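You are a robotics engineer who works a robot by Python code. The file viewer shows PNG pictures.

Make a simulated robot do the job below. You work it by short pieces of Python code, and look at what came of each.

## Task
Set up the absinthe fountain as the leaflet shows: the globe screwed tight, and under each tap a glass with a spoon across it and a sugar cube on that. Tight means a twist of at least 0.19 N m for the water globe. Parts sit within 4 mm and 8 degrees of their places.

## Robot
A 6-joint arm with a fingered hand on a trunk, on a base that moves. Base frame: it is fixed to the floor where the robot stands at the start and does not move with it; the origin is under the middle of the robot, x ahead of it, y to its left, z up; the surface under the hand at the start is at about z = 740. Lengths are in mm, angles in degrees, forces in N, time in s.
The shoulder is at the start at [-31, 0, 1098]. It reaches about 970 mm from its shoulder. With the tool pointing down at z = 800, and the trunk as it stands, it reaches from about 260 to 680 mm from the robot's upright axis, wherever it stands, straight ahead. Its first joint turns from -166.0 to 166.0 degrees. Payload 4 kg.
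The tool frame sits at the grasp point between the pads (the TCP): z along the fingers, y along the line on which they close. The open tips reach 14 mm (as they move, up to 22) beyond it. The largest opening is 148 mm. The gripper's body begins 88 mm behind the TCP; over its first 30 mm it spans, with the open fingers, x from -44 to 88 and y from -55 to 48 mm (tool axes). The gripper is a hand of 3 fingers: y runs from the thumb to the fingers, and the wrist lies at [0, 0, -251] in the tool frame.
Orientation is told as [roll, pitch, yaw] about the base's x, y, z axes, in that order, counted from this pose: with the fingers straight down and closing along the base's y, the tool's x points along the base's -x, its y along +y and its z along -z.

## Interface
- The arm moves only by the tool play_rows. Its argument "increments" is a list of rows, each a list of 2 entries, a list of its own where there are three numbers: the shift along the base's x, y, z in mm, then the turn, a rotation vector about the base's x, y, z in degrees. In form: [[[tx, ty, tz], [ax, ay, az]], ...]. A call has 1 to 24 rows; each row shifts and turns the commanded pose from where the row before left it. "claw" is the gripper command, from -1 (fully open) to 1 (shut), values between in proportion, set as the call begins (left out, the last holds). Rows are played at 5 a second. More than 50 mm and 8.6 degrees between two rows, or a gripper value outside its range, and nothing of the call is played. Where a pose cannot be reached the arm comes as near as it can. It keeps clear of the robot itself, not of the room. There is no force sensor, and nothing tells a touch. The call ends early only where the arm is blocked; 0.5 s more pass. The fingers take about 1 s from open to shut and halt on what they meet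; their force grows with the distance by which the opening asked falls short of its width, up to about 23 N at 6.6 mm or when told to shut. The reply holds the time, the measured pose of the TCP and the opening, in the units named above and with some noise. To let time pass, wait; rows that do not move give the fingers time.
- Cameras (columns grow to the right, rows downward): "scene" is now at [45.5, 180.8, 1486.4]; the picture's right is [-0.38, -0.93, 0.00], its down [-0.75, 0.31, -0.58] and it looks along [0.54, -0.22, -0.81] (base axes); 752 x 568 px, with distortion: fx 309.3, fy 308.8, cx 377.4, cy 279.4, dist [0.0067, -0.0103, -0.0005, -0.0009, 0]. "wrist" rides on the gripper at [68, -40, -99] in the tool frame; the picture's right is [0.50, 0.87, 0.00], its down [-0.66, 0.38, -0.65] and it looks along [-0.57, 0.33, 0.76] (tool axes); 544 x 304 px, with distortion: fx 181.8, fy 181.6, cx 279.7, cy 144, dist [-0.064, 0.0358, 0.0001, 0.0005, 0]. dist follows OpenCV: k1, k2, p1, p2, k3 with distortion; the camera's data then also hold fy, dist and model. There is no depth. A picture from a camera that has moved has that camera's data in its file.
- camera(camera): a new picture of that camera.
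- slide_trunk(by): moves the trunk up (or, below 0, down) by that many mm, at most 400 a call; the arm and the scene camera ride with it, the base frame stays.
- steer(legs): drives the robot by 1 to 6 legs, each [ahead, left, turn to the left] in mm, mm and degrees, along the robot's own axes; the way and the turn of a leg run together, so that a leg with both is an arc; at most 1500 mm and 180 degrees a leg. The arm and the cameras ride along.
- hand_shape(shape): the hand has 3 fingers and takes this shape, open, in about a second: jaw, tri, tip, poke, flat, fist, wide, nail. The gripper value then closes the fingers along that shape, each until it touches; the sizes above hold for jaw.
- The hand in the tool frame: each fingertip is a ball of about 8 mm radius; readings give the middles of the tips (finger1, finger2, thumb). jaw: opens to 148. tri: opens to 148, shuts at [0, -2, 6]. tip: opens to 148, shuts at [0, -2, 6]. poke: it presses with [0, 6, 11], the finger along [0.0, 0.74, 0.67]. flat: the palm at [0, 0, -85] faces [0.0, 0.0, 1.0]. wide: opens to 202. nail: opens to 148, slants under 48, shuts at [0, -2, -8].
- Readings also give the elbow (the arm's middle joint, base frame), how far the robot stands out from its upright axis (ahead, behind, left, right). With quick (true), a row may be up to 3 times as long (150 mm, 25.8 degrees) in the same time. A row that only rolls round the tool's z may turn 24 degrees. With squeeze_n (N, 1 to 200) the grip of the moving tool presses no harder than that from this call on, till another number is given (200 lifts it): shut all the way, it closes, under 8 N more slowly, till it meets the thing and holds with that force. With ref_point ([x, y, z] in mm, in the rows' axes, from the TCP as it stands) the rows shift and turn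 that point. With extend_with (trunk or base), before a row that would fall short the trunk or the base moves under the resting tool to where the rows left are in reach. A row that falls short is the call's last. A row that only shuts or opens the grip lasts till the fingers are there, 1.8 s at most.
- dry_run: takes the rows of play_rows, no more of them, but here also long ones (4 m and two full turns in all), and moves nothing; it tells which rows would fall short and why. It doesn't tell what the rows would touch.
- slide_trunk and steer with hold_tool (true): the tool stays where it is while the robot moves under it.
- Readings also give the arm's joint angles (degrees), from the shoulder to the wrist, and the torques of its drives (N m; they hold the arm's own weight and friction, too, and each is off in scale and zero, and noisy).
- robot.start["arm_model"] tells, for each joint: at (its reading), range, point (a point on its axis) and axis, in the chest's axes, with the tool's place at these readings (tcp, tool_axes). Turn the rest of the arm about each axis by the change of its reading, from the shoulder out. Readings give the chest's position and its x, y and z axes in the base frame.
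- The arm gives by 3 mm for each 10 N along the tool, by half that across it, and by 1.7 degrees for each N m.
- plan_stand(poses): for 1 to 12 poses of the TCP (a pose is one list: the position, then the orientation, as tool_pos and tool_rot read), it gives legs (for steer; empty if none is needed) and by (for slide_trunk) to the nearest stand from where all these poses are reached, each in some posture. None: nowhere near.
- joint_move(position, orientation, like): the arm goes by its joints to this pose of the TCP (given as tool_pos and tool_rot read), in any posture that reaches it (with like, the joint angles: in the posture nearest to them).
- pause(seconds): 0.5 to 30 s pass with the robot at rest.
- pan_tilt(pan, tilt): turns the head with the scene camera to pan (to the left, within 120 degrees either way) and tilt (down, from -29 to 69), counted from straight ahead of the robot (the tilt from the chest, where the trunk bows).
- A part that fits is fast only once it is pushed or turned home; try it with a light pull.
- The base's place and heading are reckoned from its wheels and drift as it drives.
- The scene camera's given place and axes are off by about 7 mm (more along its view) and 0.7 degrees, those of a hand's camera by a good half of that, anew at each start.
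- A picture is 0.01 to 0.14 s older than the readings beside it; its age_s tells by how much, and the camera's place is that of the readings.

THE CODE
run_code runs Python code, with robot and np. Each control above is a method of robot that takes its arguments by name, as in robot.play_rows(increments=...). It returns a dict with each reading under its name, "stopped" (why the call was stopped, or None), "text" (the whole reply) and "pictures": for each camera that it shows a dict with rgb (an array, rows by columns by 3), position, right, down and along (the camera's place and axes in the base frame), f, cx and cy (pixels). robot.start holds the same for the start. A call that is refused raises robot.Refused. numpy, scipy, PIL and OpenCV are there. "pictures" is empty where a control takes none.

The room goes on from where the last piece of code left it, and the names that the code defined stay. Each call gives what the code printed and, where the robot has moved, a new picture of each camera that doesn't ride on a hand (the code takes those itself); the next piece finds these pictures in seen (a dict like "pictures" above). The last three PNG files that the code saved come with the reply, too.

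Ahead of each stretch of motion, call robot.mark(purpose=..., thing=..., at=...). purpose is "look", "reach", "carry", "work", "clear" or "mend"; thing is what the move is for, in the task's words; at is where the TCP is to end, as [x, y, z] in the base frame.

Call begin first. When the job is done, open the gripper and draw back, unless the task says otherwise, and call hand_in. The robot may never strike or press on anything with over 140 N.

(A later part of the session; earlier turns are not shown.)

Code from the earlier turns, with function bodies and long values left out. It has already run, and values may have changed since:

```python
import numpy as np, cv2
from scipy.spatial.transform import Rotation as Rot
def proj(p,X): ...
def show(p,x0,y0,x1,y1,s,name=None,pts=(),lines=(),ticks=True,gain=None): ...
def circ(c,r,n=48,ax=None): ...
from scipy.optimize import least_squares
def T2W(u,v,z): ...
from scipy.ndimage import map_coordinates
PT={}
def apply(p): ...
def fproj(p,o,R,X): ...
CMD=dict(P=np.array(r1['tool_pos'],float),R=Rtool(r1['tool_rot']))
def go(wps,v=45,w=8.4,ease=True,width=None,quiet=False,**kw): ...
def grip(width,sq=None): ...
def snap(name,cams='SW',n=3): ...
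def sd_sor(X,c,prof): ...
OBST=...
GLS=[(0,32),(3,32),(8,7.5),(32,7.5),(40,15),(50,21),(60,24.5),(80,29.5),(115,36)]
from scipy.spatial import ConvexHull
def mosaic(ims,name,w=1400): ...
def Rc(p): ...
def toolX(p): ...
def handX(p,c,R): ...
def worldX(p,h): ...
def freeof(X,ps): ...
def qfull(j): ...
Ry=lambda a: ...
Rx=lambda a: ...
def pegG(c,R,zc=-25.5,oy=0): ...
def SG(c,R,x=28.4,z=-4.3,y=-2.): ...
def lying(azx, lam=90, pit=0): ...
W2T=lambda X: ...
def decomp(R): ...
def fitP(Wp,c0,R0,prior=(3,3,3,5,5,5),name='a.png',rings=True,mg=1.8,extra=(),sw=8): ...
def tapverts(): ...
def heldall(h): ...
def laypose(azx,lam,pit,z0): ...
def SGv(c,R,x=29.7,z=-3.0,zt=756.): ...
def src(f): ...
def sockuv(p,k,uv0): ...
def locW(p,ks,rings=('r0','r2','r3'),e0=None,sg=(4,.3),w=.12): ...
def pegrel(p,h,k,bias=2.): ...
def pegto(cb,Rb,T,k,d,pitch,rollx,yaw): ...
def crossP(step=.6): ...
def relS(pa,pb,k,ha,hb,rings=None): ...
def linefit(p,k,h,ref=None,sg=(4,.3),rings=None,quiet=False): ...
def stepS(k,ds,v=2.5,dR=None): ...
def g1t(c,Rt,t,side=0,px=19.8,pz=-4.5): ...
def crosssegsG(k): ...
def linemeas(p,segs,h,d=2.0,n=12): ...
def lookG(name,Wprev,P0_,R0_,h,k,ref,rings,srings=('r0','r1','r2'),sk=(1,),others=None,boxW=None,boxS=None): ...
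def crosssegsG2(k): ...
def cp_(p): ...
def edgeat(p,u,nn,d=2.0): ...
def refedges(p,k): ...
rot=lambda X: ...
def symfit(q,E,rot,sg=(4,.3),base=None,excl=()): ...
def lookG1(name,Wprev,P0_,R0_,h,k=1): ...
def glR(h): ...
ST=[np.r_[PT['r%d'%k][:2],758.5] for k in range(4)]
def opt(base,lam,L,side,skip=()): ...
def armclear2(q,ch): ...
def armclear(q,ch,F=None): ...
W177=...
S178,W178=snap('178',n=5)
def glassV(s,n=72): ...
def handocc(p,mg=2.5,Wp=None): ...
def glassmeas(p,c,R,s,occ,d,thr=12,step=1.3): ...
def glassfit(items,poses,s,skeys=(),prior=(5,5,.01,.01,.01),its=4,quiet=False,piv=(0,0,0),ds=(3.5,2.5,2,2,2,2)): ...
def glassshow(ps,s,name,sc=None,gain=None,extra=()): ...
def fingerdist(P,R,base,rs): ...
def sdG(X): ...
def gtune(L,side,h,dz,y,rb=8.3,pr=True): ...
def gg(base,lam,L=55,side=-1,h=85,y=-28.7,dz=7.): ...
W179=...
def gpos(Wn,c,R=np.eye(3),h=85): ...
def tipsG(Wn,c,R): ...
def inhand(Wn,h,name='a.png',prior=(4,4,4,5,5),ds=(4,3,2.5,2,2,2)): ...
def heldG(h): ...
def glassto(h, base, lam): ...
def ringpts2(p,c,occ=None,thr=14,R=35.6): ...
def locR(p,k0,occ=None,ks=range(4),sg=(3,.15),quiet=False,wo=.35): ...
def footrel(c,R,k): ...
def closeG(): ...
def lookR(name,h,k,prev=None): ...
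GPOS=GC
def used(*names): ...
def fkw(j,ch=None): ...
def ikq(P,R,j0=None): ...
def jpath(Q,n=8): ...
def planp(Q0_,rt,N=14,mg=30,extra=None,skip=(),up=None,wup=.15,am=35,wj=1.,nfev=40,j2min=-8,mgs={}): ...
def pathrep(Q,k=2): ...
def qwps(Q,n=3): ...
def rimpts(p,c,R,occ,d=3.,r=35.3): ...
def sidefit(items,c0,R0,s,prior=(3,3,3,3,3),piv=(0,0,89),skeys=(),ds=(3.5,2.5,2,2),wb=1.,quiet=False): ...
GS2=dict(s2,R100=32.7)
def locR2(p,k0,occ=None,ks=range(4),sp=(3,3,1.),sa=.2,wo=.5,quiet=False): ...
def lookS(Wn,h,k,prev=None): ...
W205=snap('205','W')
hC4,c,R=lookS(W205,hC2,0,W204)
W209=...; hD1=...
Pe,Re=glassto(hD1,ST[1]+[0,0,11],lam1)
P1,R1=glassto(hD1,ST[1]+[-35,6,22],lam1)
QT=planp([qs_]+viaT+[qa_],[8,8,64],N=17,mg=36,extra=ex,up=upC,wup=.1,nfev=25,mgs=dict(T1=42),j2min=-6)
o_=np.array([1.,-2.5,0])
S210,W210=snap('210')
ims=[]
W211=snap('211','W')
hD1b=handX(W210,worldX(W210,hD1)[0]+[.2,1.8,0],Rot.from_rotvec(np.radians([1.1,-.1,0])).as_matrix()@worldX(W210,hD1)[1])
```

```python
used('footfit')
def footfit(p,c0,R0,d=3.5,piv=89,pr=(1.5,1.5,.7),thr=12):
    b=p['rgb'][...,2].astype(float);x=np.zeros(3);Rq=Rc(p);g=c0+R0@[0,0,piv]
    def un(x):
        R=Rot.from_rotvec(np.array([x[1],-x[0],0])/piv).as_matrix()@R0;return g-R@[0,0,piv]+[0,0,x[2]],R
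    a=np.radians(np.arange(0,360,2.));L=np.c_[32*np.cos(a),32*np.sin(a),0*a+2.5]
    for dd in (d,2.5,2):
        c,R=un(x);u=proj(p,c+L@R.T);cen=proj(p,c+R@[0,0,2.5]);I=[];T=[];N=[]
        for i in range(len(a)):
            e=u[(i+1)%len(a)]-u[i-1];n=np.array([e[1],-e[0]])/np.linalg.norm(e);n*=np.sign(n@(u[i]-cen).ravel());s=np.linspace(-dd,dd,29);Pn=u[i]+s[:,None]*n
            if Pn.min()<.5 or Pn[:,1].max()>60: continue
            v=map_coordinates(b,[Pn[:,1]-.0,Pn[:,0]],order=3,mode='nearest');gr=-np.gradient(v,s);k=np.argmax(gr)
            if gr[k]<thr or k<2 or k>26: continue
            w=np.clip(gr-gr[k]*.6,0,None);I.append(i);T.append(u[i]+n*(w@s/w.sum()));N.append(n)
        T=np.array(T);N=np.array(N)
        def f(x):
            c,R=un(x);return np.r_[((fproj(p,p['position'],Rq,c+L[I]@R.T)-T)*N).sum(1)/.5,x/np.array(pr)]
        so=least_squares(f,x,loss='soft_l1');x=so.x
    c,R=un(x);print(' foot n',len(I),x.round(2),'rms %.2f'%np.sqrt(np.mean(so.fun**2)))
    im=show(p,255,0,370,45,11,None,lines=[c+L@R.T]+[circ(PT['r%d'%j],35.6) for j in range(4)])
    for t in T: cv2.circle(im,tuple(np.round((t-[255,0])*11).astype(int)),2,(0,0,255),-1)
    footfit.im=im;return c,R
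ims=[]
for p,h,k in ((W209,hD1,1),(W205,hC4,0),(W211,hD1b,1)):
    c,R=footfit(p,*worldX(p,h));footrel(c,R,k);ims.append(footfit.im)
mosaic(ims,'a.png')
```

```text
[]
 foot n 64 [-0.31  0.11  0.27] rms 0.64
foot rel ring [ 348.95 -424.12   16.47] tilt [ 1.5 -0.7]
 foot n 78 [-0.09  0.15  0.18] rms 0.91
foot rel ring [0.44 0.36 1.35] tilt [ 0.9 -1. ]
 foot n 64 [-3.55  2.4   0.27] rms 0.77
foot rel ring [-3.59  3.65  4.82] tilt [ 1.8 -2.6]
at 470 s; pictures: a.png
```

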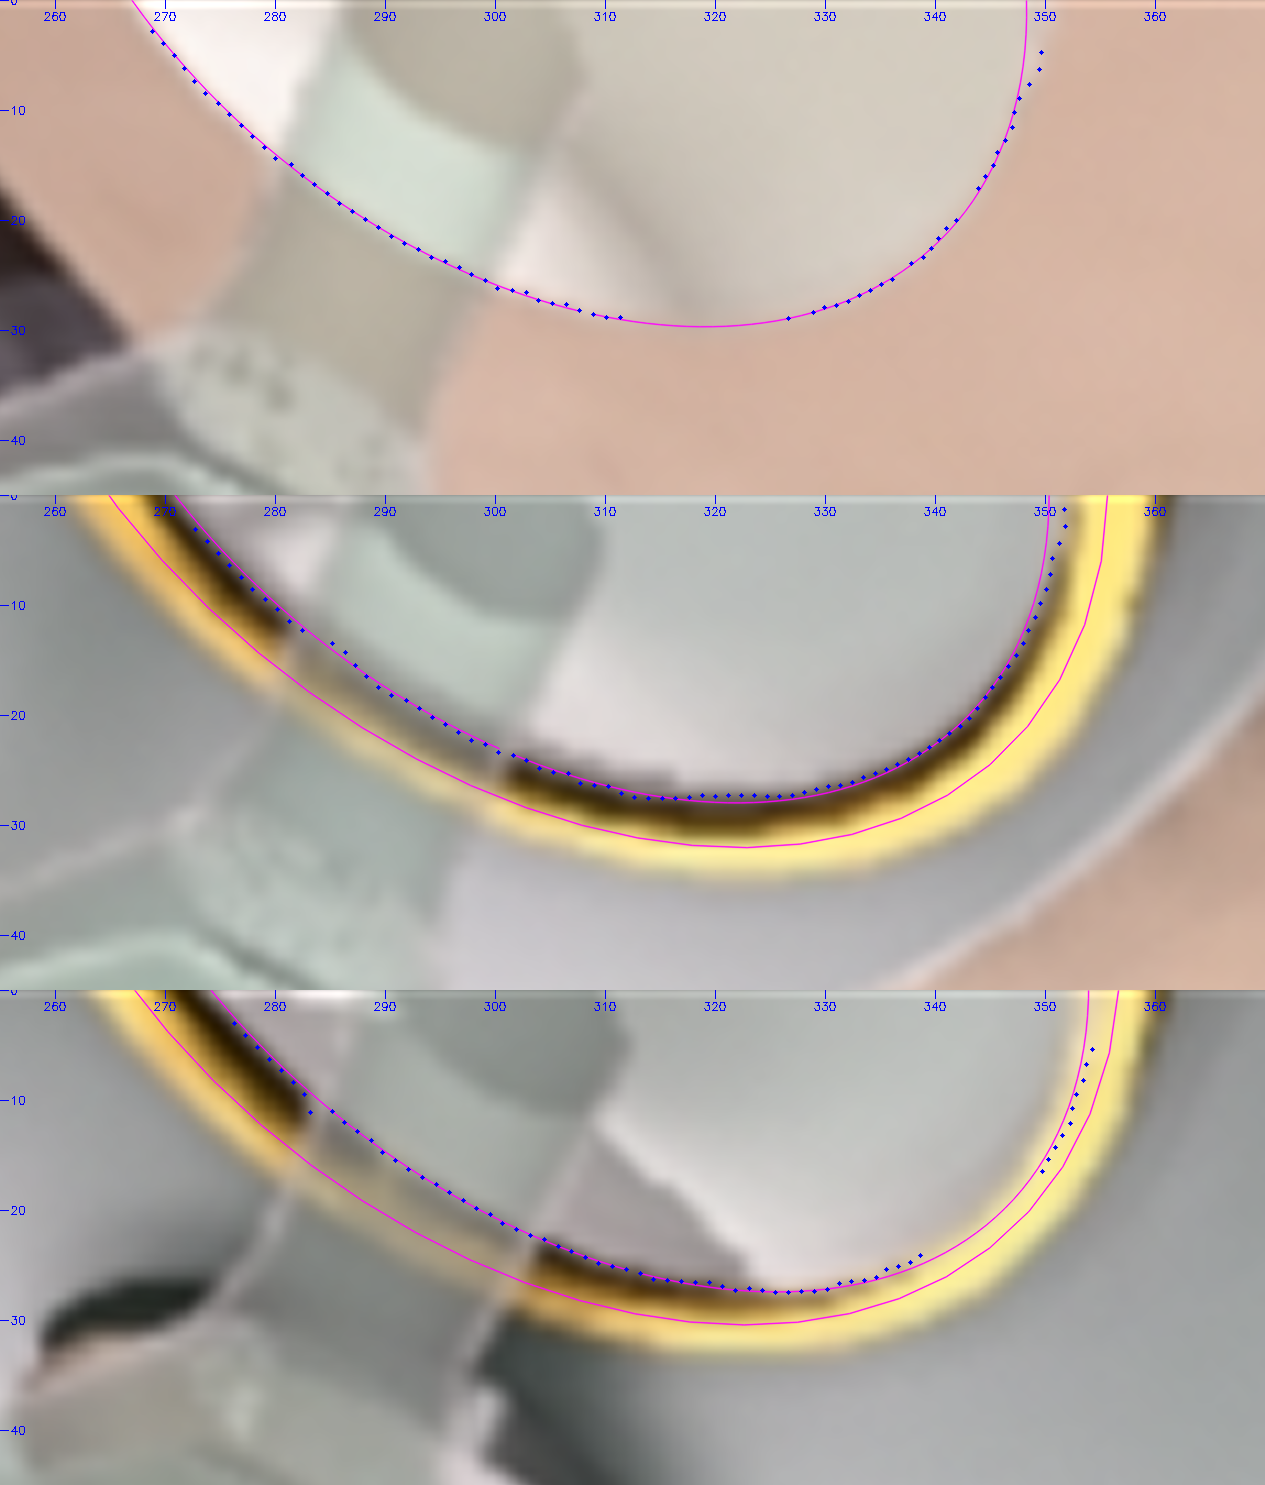

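```python
ims=[]
c,R=footfit(W210,*worldX(W210,hD1b),thr=7);footrel(c,R,1);ims.append(footfit.im);hD210=handX(W210,c,R)
footrel(*worldX(W211,hD210),1)
c,R=footfit(W211,*worldX(W211,hD210));footrel(c,R,1);ims.append(footfit.im);hD211=handX(W211,c,R)
mosaic(ims,'a.png')
c_,R_=c,R;L=[]
for V_ in glassV(GS2):
    u=proj(W211,c_+V_@R_.T);hv=ConvexHull(u).vertices;L.append(u[np.r_[hv,hv[0]]])
show(W211,170,0,365,185,5,'b.png',lines=L)
```

```text
foot n 76 [-2.55  1.92  0.06] rms 0.83
foot rel ring [-0.53  2.57  9.86] tilt [ 1.3 -2.3]
foot rel ring [-2.59  3.18  4.56] tilt [ 1.1 -2.3]
 foot n 64 [-1.23  0.54  0.42] rms 0.69
foot rel ring [-3.81  3.73  5.04] tilt [ 1.9 -2.6]
at 470 s; pictures: a.png, b.png
```

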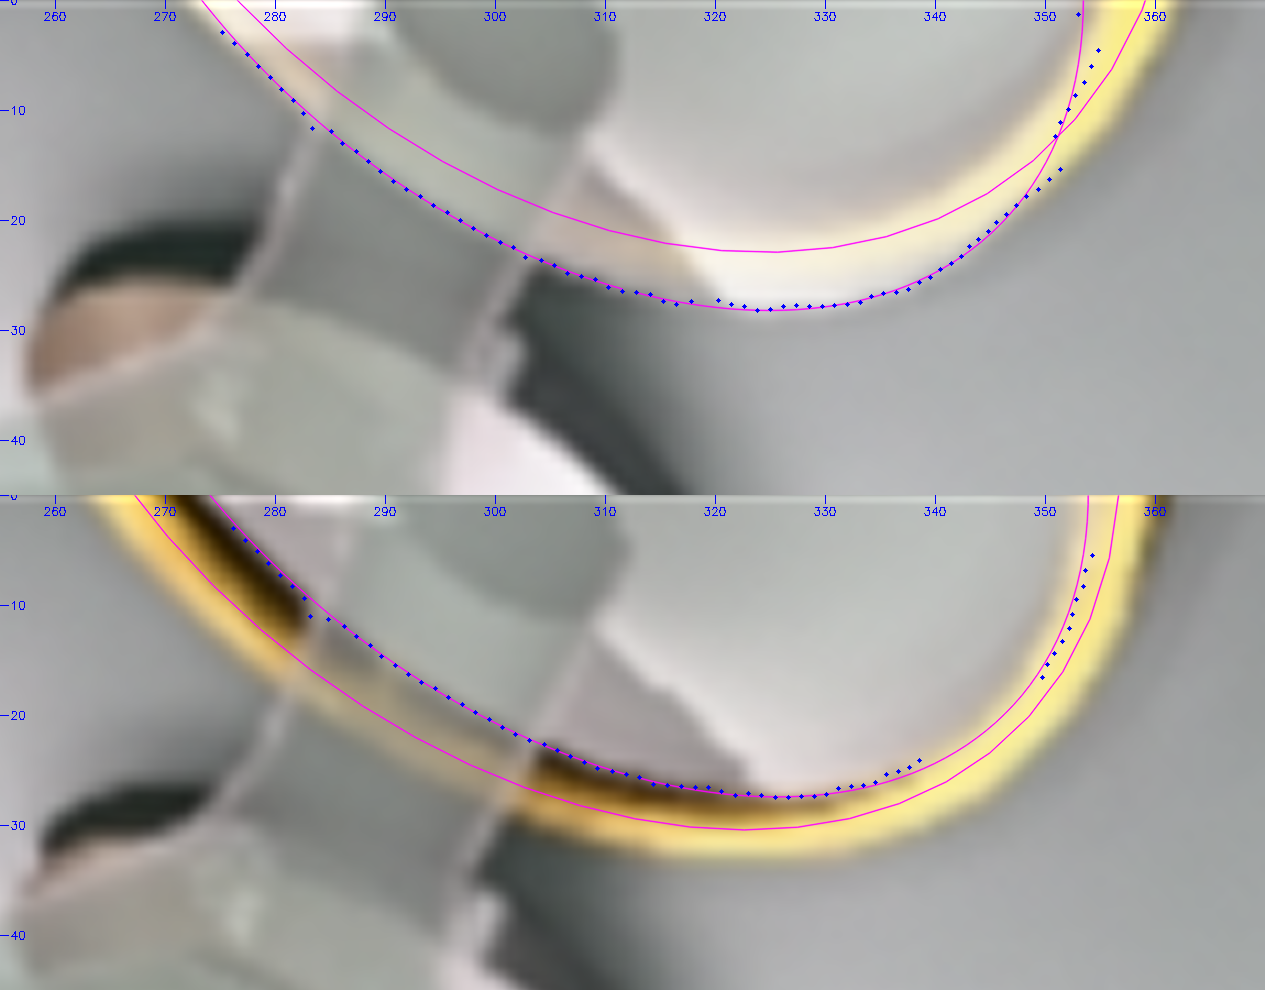

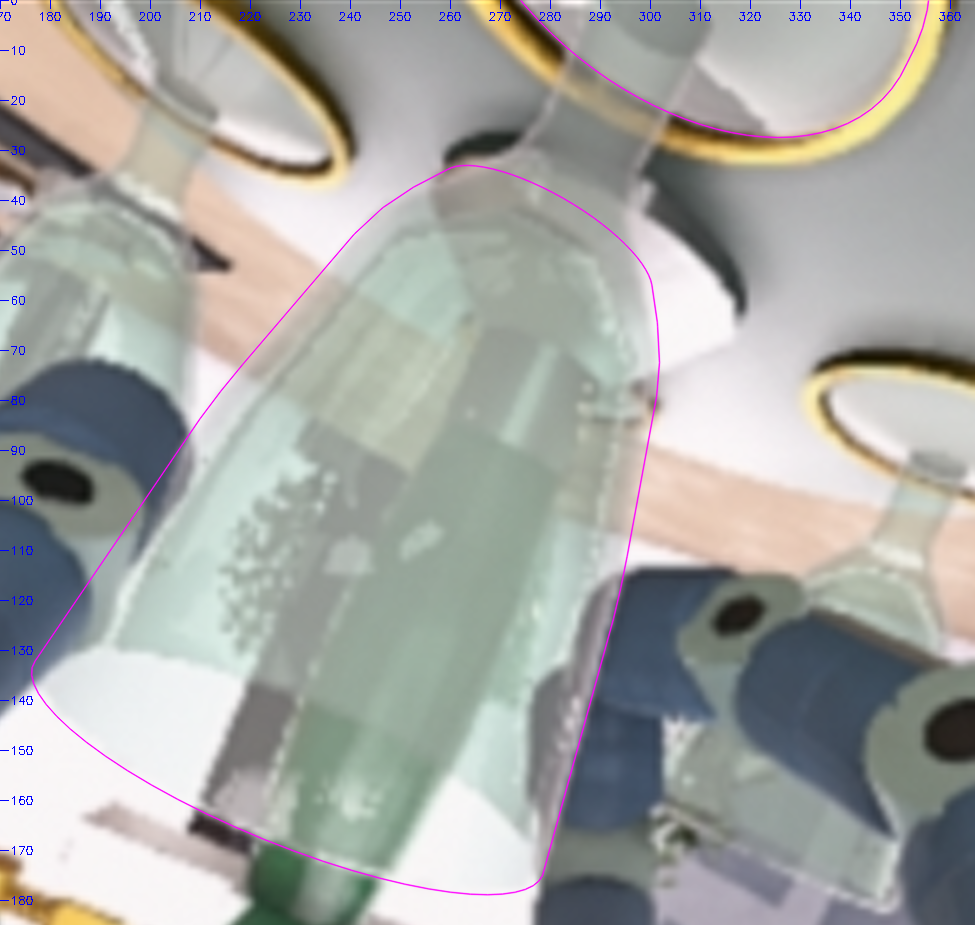

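```python
dR=Rot.from_rotvec(np.cross(np.r_[np.radians([1.3,-2.0]),1.],[0,0,1.])).as_matrix();piv=c_+R_@[0,0,89]
P1=piv+dR@(CMD['P']-piv);R1=dR@CMD['R']
go([(P1+[.6,0.2,1.8],R1)],v=2.5,w=1.2,ease=False)
W212=snap('212','W');W212['ex']=W211['ex'].copy();apply(W212);locR2(W212,1,handocc(W212,2))
footrel(*worldX(W212,hD211),1)
c,R=footfit(W212,*worldX(W212,hD211),thr=7);footrel(c,R,1);hD212=handX(W212,c,R);mosaic([footfit.im],'a.png');print((toolX(W212)[0]-CMD['P']).round(2))
```

```text
t 470.5 pos [542.8, 13.2, 854.9] rot [-0.6, -58.5, -39.6] err [0.9 0.6 0.2] [-0.03  0.13 -0.14] w 49.1  
  tips [[6.0, 5.6, 5.1], [-5.1, 7.2, 6.8], [-0.2, -63.8, 5.6]] q [-37.3, 46.6, 0.0, 103.8, -60.0, 73.4, 70.2] tau [-1.73, -19.67, -0.53, -3.4, -0.33, 1.26, -0.18]
locR2 W212 [(0, 52), (1, 29), (2, 32), (3, 13)] [-0.88 -3.23 -2.37] [-0.64 -0.36 -0.  ] rms 0.61
foot rel ring [-2.    0.72  5.74] tilt [ 0.5 -0.6]
 foot n 69 [ 0.34 -0.24 -0.16] rms 1.49
foot rel ring [-1.66  0.48  5.57] tilt [ 0.3 -0.4]
[ 0.77 -2.98 -2.31]
at 470 s; pictures: scene, a.png
```

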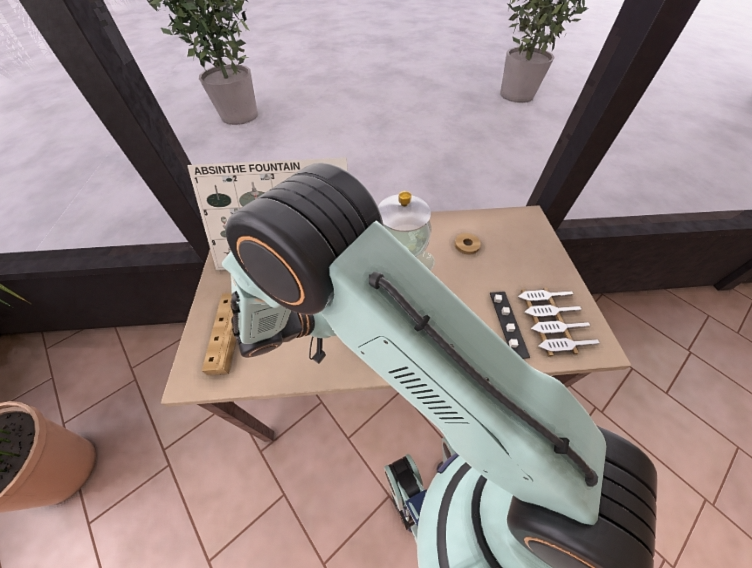

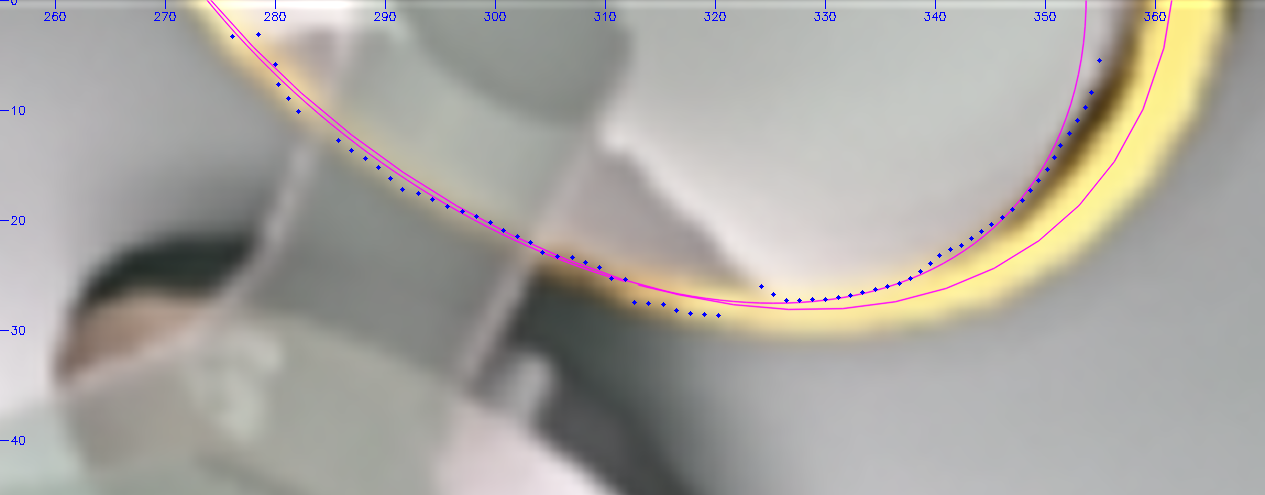

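```python
go([(CMD['P']+[1.2,-0.2,-1],CMD['R']),(CMD['P']+[1.3,-0.2,-5.8],CMD['R'])],v=2.2,ease=False)
W213=snap('213','W');W213['ex']=W211['ex'].copy();apply(W213);locR2(W213,1,handocc(W213,2))
footrel(*worldX(W213,hD211),1)
c,R=footfit(W213,*worldX(W213,hD211),thr=7);footrel(c,R,1);hD213=handX(W213,c,R);mosaic([footfit.im],'a.png');print((toolX(W213)[0]-CMD['P']).round(2))
```

```text
t 471.4 pos [545.8, 11.8, 848.1] rot [-0.5, -58.5, -39.6] err [ 2.6 -0.6 -0.8] [ 0.01  0.09 -0.06] w 49.1  
  tips [[6.0, 5.6, 5.1], [-5.1, 7.2, 6.8], [-0.2, -63.8, 5.6]] q [-37.1, 47.3, 0.0, 103.6, -60.3, 73.1, 70.6] tau [-1.13, -19.34, -0.18, -3.49, -0.48, 1.12, -0.14]
locR2 W213 [(0, 53), (1, 31), (2, 33), (3, 11)] [ 0.21 -3.49  0.07] [-0.3  -0.27 -0.01] rms 0.41
foot rel ring [0.51 0.41 1.75] tilt [ 0.8 -0.6]
 foot n 78 [-0.3   0.4   0.03] rms 0.48
foot rel ring [0.21 0.81 1.79] tilt [ 1.  -0.8]
[ 2.41 -3.14 -0.56]
at 471 s; pictures: scene, a.png
```

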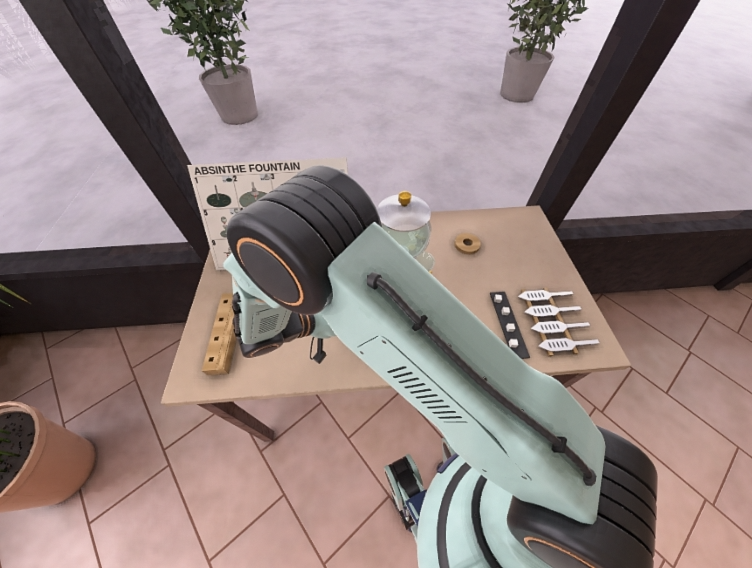

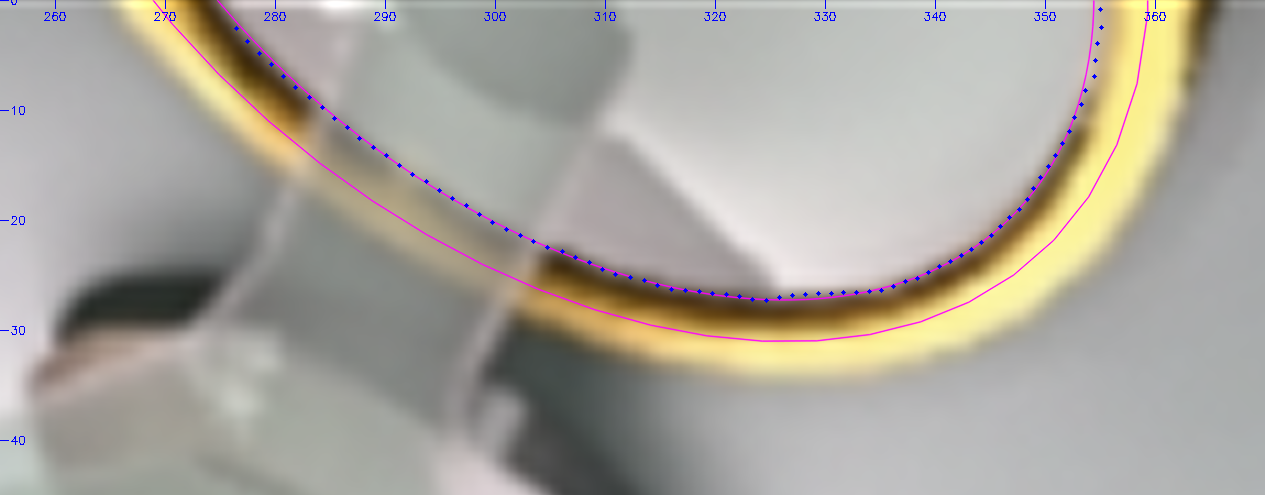

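```python
Pret=CMD['P']-CMD['R'][:,2]*66
robot.mark(purpose='clear',thing='glass',at=Pret.round(0).tolist())
grip(138)
S214,W214=snap('214');W214['ex']=W213['ex'].copy();apply(W214);locR2(W214,1,handocc(W214,2))
c,R=footfit(W214,ST[1]+[0,0,1.],np.eye(3),thr=7);footrel(c,R,1);mosaic([footfit.im],'a.png')
L=[]
for k in range(4):
  for V_ in glassV(GS2):
    u=proj(W214,ST[k]+V_);hv=ConvexHull(u).vertices;L.append(u[np.r_[hv,hv[0]]])
show(W214,130,0,420,190,4.5,'b.png',lines=L)
show(S214,480,275,615,370,10,'c.png')
```

```text
t 473.3 pos [545.6, 11.8, 848.4] rot [-0.6, -58.5, -39.5] err [ 2.4 -0.6 -0.5] [-0.03  0.13 -0.04] w 138.1  
  tips [[66.9, 39.0, 6.3], [-66.0, 37.7, 5.8], [-0.4, -78.3, 6.0]] q [-37.1, 47.3, 0.0, 103.5, -60.3, 73.1, 70.5] tau [-1.61, -19.3, -0.29, -2.95, -0.32, 0.88, -0.09]
locR2 W214 [(0, 36), (1, 31), (2, 32), (3, 9)] [ 0.29 -3.45  0.12] [-0.18 -0.15 -0.07] rms 0.37
 foot n 75 [-0.34  0.46 -0.13] rms 0.65
foot rel ring [-0.34  0.46  0.87] tilt [ 0.2 -0.3]
at 473 s; pictures: scene, a.png, b.png, c.png
```

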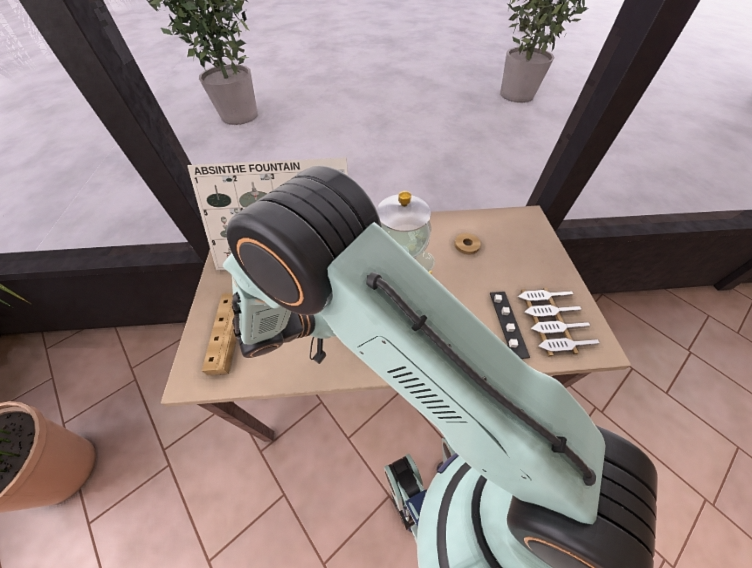

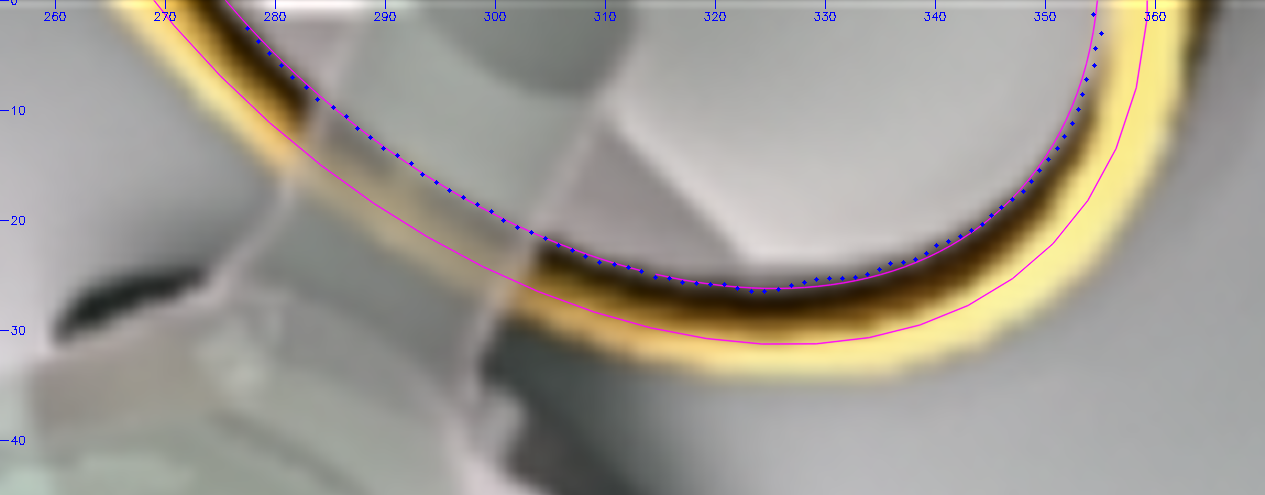

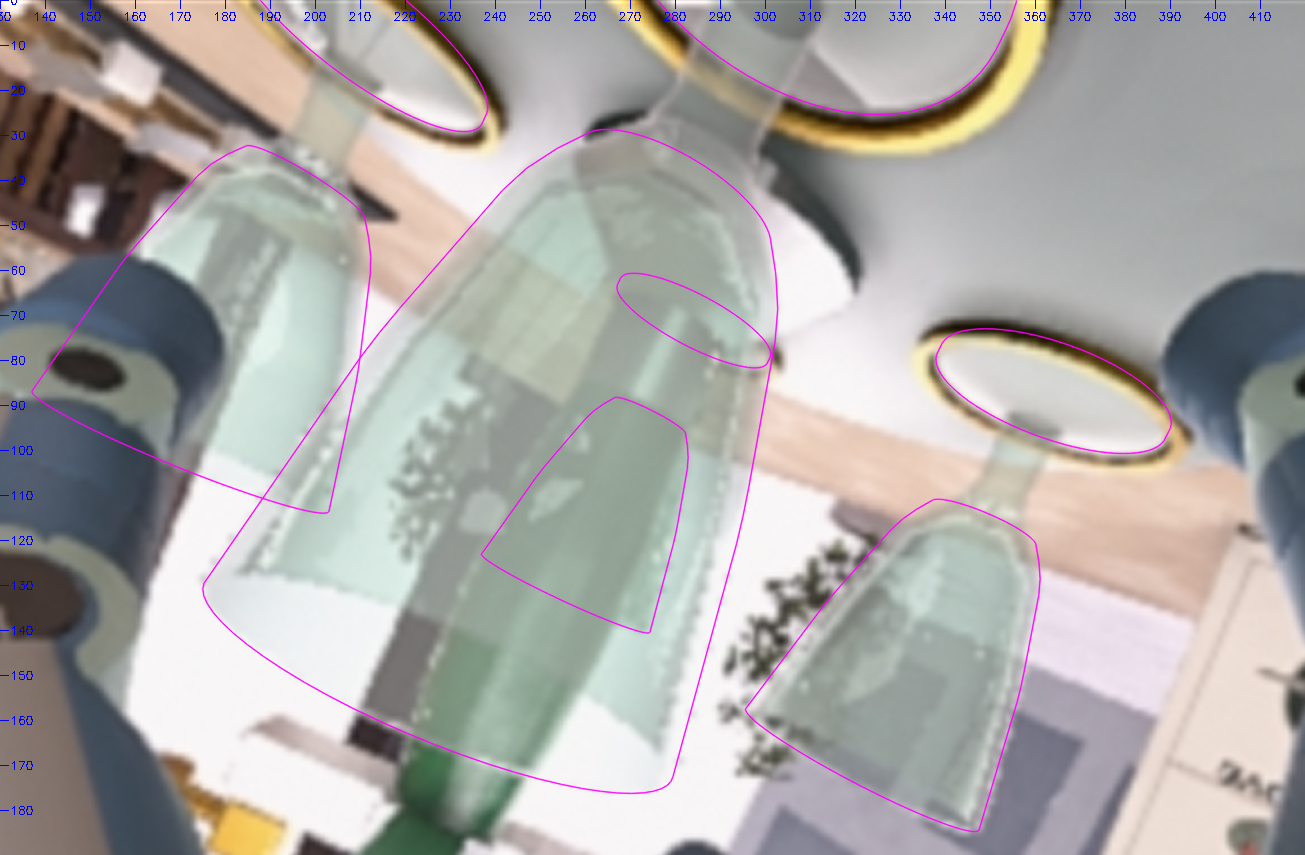

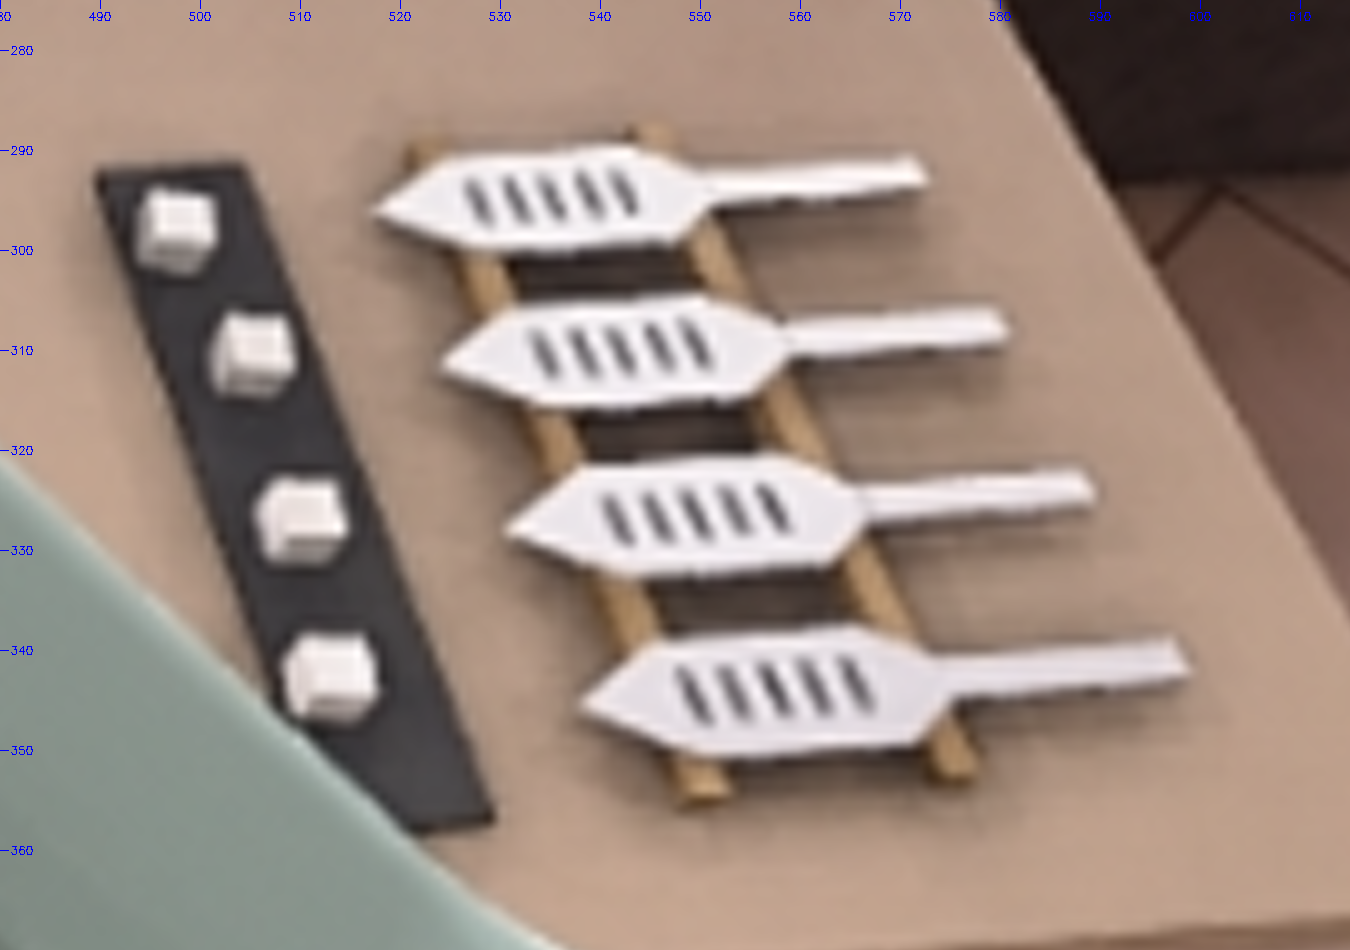

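```python
GPOS[1]=ST[1]+[-.2,.4,0];OBST['G1']=lambda X: sd_sor(X,GPOS[1],GLS)
ims=[]
for p in (W177,W178,W179):
    print(p['name'],p['position'].round(0),p['stand'] if 'stand' in p else '')
    u=proj(p,np.array([T2W(a,b,752) for a in (410,610) for b in (-540,-780)]));lo=np.maximum(u.min(0)-10,0);hi=np.minimum(u.max(0)+10,[544,304]);print(lo,hi)
    ims.append(show(p,*lo,*hi,min(6,1300/(hi-lo)[0]),None))
for im,n in zip(ims,'abc'): mosaic([im],n+'.png')
```

```text
W177 [ 553. -203. 1119.] 1
[276.64 129.77] [417.04 275.97]
W178 [ 594. -324. 1118.] 2
[238.77  81.32] [392.39 241.49]
W179 [ 705. -264.  967.] 2
[118.14 172.97] [393.23 304.  ]
at 473 s; pictures: a.png, b.png, c.png
```

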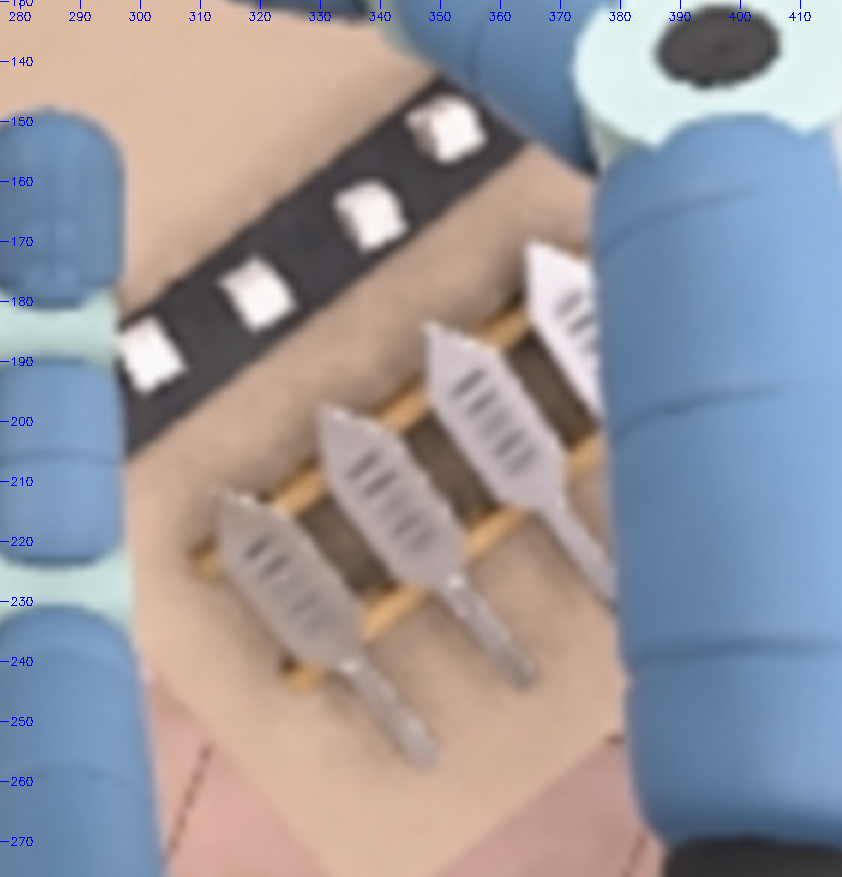

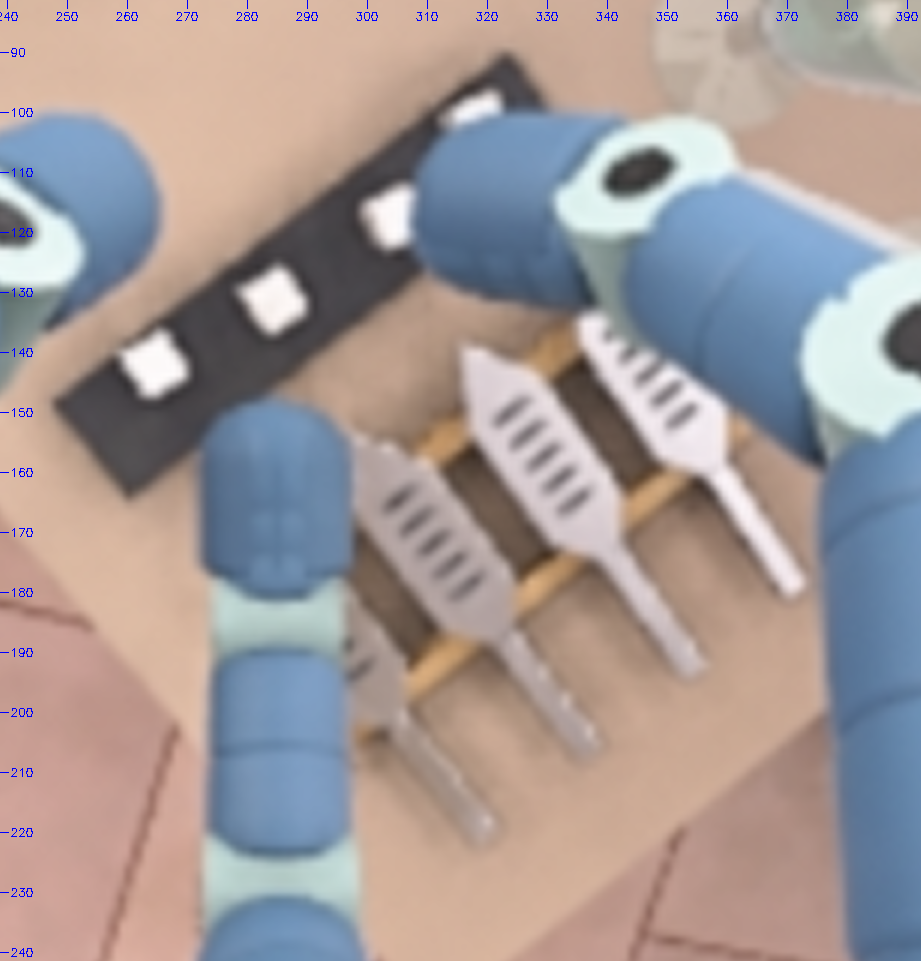

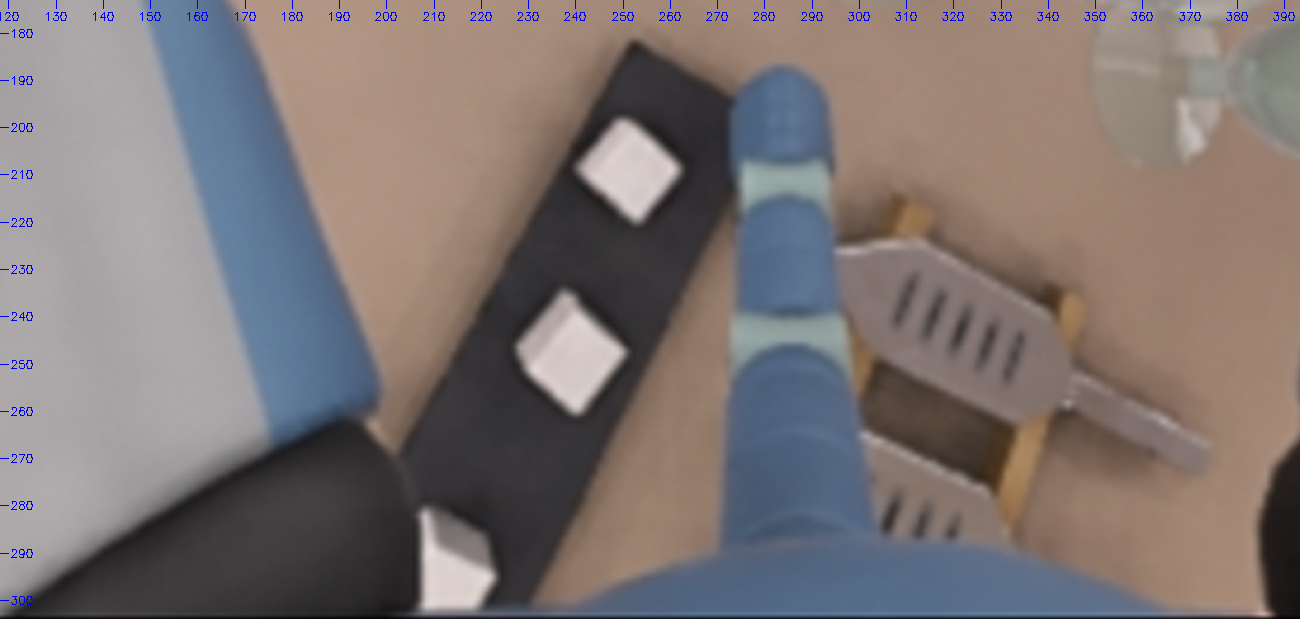

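```python
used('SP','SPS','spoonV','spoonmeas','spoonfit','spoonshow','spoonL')
SPS=dict(xt=-52.,wt=1.,x1=-27.,x2=27.,wb=18.,xn=43.,wn=7.,wh=5.,xe=108.,th=2.,ps=11.,ls=11.,rise=0.,zh=0.)
def spoonV(s):
    # x toward handle, origin = middle slot at mid-thickness
    up=[(s['xt'],s['wt']),(s['x1'],s['wb']),(s['x2'],s['wb']),(s['xn'],s['wn'])]
    B=np.array([(x,y,0) for x,y in up]+[(x,-y,0) for x,y in up[::-1]])
    z0,z1=s['zh'],s['zh']+s['rise']
    H=np.array([(s['xn'],s['wh'],z0),(s['xe'],s['wh'],z1),(s['xe'],-s['wh'],z1),(s['xn'],-s['wh'],z0)])
    Sl=np.array([(k*s['ps'],y*s['ls'],0) for k in range(-2,3) for y in (-1,1)])
    return np.vstack([B,H,Sl])
SEDG=[(0,1),(1,2),(2,3),(4,5),(5,6),(6,7),(8,9),(9,10),(10,11)]
def spoonmeas(p,c,R,s,occ,d,step=1.6):
    V_=spoonV(s);out=[];cam=(p['position']-c)@R;g=p['rgb'].astype(float).mean(2);H_,W_=g.shape
    def free(Pn):
        if Pn.min()<1 or Pn[:,0].max()>W_-2 or Pn[:,1].max()>H_-2: return False
        ii=np.round(Pn*3).astype(int);return occ is None or not occ[ii[:,1],ii[:,0]].any()
    for a,b in SEDG:
        e=V_[b]-V_[a];no=np.array([-e[1],e[0],0]);no/=np.linalg.norm(no)
        sg=-1 if no@(cam-V_[a])*np.sign(cam[2])>0 else 1
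        if cam[2]<0: sg=1 if no@(cam-V_[a])>0 else -1
        A,B=[c+R@(V_[i]+[0,0,sg*s['th']/2]) for i in (a,b)];ua,ub=proj(p,np.array([A,B]));Lp=np.linalg.norm(ub-ua)
        if not np.isfinite(Lp) or Lp>600: continue
        for t in np.arange(1.8,Lp-1.5,step)/Lp:
            X=A+(B-A)*t;u,u2,u3=proj(p,np.array([X,X+(B-A)*.01,X+R@no*.5]));n=np.array([(u2-u)[1],-(u2-u)[0]]);n/=np.linalg.norm(n);n*=np.sign(n@(u3-u))
            if not free(u+np.outer([-d,0,d],n)): continue
            m=edgeat(p,u,n,d)
            if m is not None: out.append((a,b,t,sg,m,n,0))
    for k in range(5):
        a,b=12+2*k,13+2*k
        for t in (.25,.4,.5,.6,.75):
            X=c+R@(V_[a]*(1-t)+V_[b]*t);u,u2=proj(p,np.array([X,X+R[:,1]]));n=np.array([(u2-u)[1],-(u2-u)[0]]);n/=np.linalg.norm(n)
            sv=np.linspace(-5,5,31);Pn=proj(p,X+np.outer(sv,R[:,0]))
            if not free(Pn[[0,15,30]]): continue
            v=map_coordinates(g,[Pn[:,1],Pn[:,0]],order=1);v=v-np.linspace(v[:3].mean(),v[-3:].mean(),31);j=np.argmax(abs(v))
            if abs(v[j])<14 or not 5<j<25: continue
            w=np.clip(v*np.sign(v[j])-abs(v[j])*.4,0,None);out.append((a,b,t,0,w@Pn/w.sum(),n,1))
    return out
def spoonfit(items,poses,s,skeys=(),prior=(4,4,3,3,3,3),ds=(3,2.2,1.8,1.8),quiet=False,piv=(0,0,0),free_cam=()):
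    n=len(poses);x=np.zeros(6*n+len(skeys));piv=np.array(piv,float)
    def un(x):
        ps=[]
        for i,(c0,R0) in enumerate(poses):
            R=R0@Rot.from_rotvec(np.radians(x[6*i+3:6*i+6])).as_matrix();ps.append((c0+R0@x[6*i:6*i+3]+R0@piv-R@piv,R))
        s2=dict(s);[s2.__setitem__(k,s[k]+x[6*n+j]) for j,k in enumerate(skeys)];return ps,s2
    for d in ds:
        ps,s2=un(x);D=[]
        for p,k,occ in items:
            M=spoonmeas(p,*ps[k],s2,occ,d*(1 if p['cam']=='wrist' else .75))
            if M: D.append((p,k)+tuple(np.array([m[i] for m in M]) for i in range(7))+(Rc(p),))
        def f(x):
            ps,s2=un(x);V_=spoonV(s2);r=[]
            for p,k,a,b,t,sg,T,N,w,Rq in D:
                c,R=ps[k];L=V_[a]*(1-t[:,None])+V_[b]*t[:,None];L[:,2]+=sg*s2['th']/2
                r.append(((fproj(p,p['position'],Rq,c+L@R.T)-T)*N).sum(1)/(.4 if p['cam']=='wrist' else .3))
            return np.concatenate(r+[x[:6*n]/np.tile(prior,n),x[6*n:]/2.])
        so=least_squares(f,x,loss='soft_l1');x=so.x
    spoonfit.D=D;ps,s2=un(x);spoonfit.x=x
    if not quiet: print(' n',[(d_[0]['name'],d_[1],int((d_[8]==0).sum()),int((d_[8]==1).sum())) for d_ in D],'rms %.2f'%np.sqrt(np.mean(so.fun**2)),'sd',np.sqrt(np.diag(np.linalg.inv(so.jac.T@so.jac)))[:6].round(2))
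    return ps,s2
def spoonL(c,R,s):
    V_=spoonV(s);W_=c+(V_+[0,0,s['th']/2])@R.T;den=lambda A:np.vstack([np.linspace(a,b,6) for a,b in zip(A[:-1],A[1:])])
    return [den(W_[[0,1,2,3,8,9,10,11,4,5,6,7,0]])]+[den(W_[[12+2*k,13+2*k]]) for k in range(5)]
def spoonshow(p,ps,s,name,sc=None,extra=(),mg=8,dots=True):
    L=[l for c,R in ps for l in spoonL(c,R,s)];u=proj(p,np.vstack(L));lo=np.maximum(u.min(0)-mg,0);hi=np.minimum(u.max(0)+mg,p['rgb'].shape[1::-1]);z=sc or min(11,1100/max(hi-lo))
    im=show(p,*lo,*hi,z,None,lines=L+list(extra))
    for d_ in spoonfit.D if dots else []:
        if d_[0] is p:
            for t in d_[6]: cv2.circle(im,tuple(np.round((t-lo)*z).astype(int)),1,(0,0,255),-1)
    if name: mosaic([im],name)
    return im
Rsp=Rot.from_euler('z',288.7,degrees=True).as_matrix()
p0=[(T2W(u_,-660,752),Rsp) for u_ in (586,536,485,435)]
oS=None
ps,s2=spoonfit([(S214,k,None) for k in range(4)],p0,SPS,prior=(6,6,.01,.01,.01,3),ds=(4,3,2.2))
ps,s2=spoonfit([(S214,k,None) for k in range(4)],ps,SPS,skeys=('xt','x1','x2','wb','xn','wh','xe','ps'),prior=(6,6,.01,.01,.01,3),ds=(2.4,2.2,2))
for c,R in ps: print(np.round(W2T(c),1),round(np.degrees(np.arctan2(R[1,0],R[0,0]))%360,1))
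print({k:round(float(v),1) for k,v in s2.items()});spoonshow(S214,ps,s2,'a.png');SP=ps;SPS1=s2
```

```text
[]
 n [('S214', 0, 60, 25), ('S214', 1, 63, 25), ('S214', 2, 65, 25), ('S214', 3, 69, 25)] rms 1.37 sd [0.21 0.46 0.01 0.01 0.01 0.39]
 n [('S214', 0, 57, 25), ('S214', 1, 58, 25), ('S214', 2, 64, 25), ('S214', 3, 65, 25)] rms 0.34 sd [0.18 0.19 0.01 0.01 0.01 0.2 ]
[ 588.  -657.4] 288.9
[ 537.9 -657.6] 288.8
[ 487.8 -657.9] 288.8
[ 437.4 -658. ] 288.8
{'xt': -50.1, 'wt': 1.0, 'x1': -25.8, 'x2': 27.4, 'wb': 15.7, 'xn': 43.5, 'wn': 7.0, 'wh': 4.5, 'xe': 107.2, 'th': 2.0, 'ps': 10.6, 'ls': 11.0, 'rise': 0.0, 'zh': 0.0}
at 473 s; pictures: a.png
```

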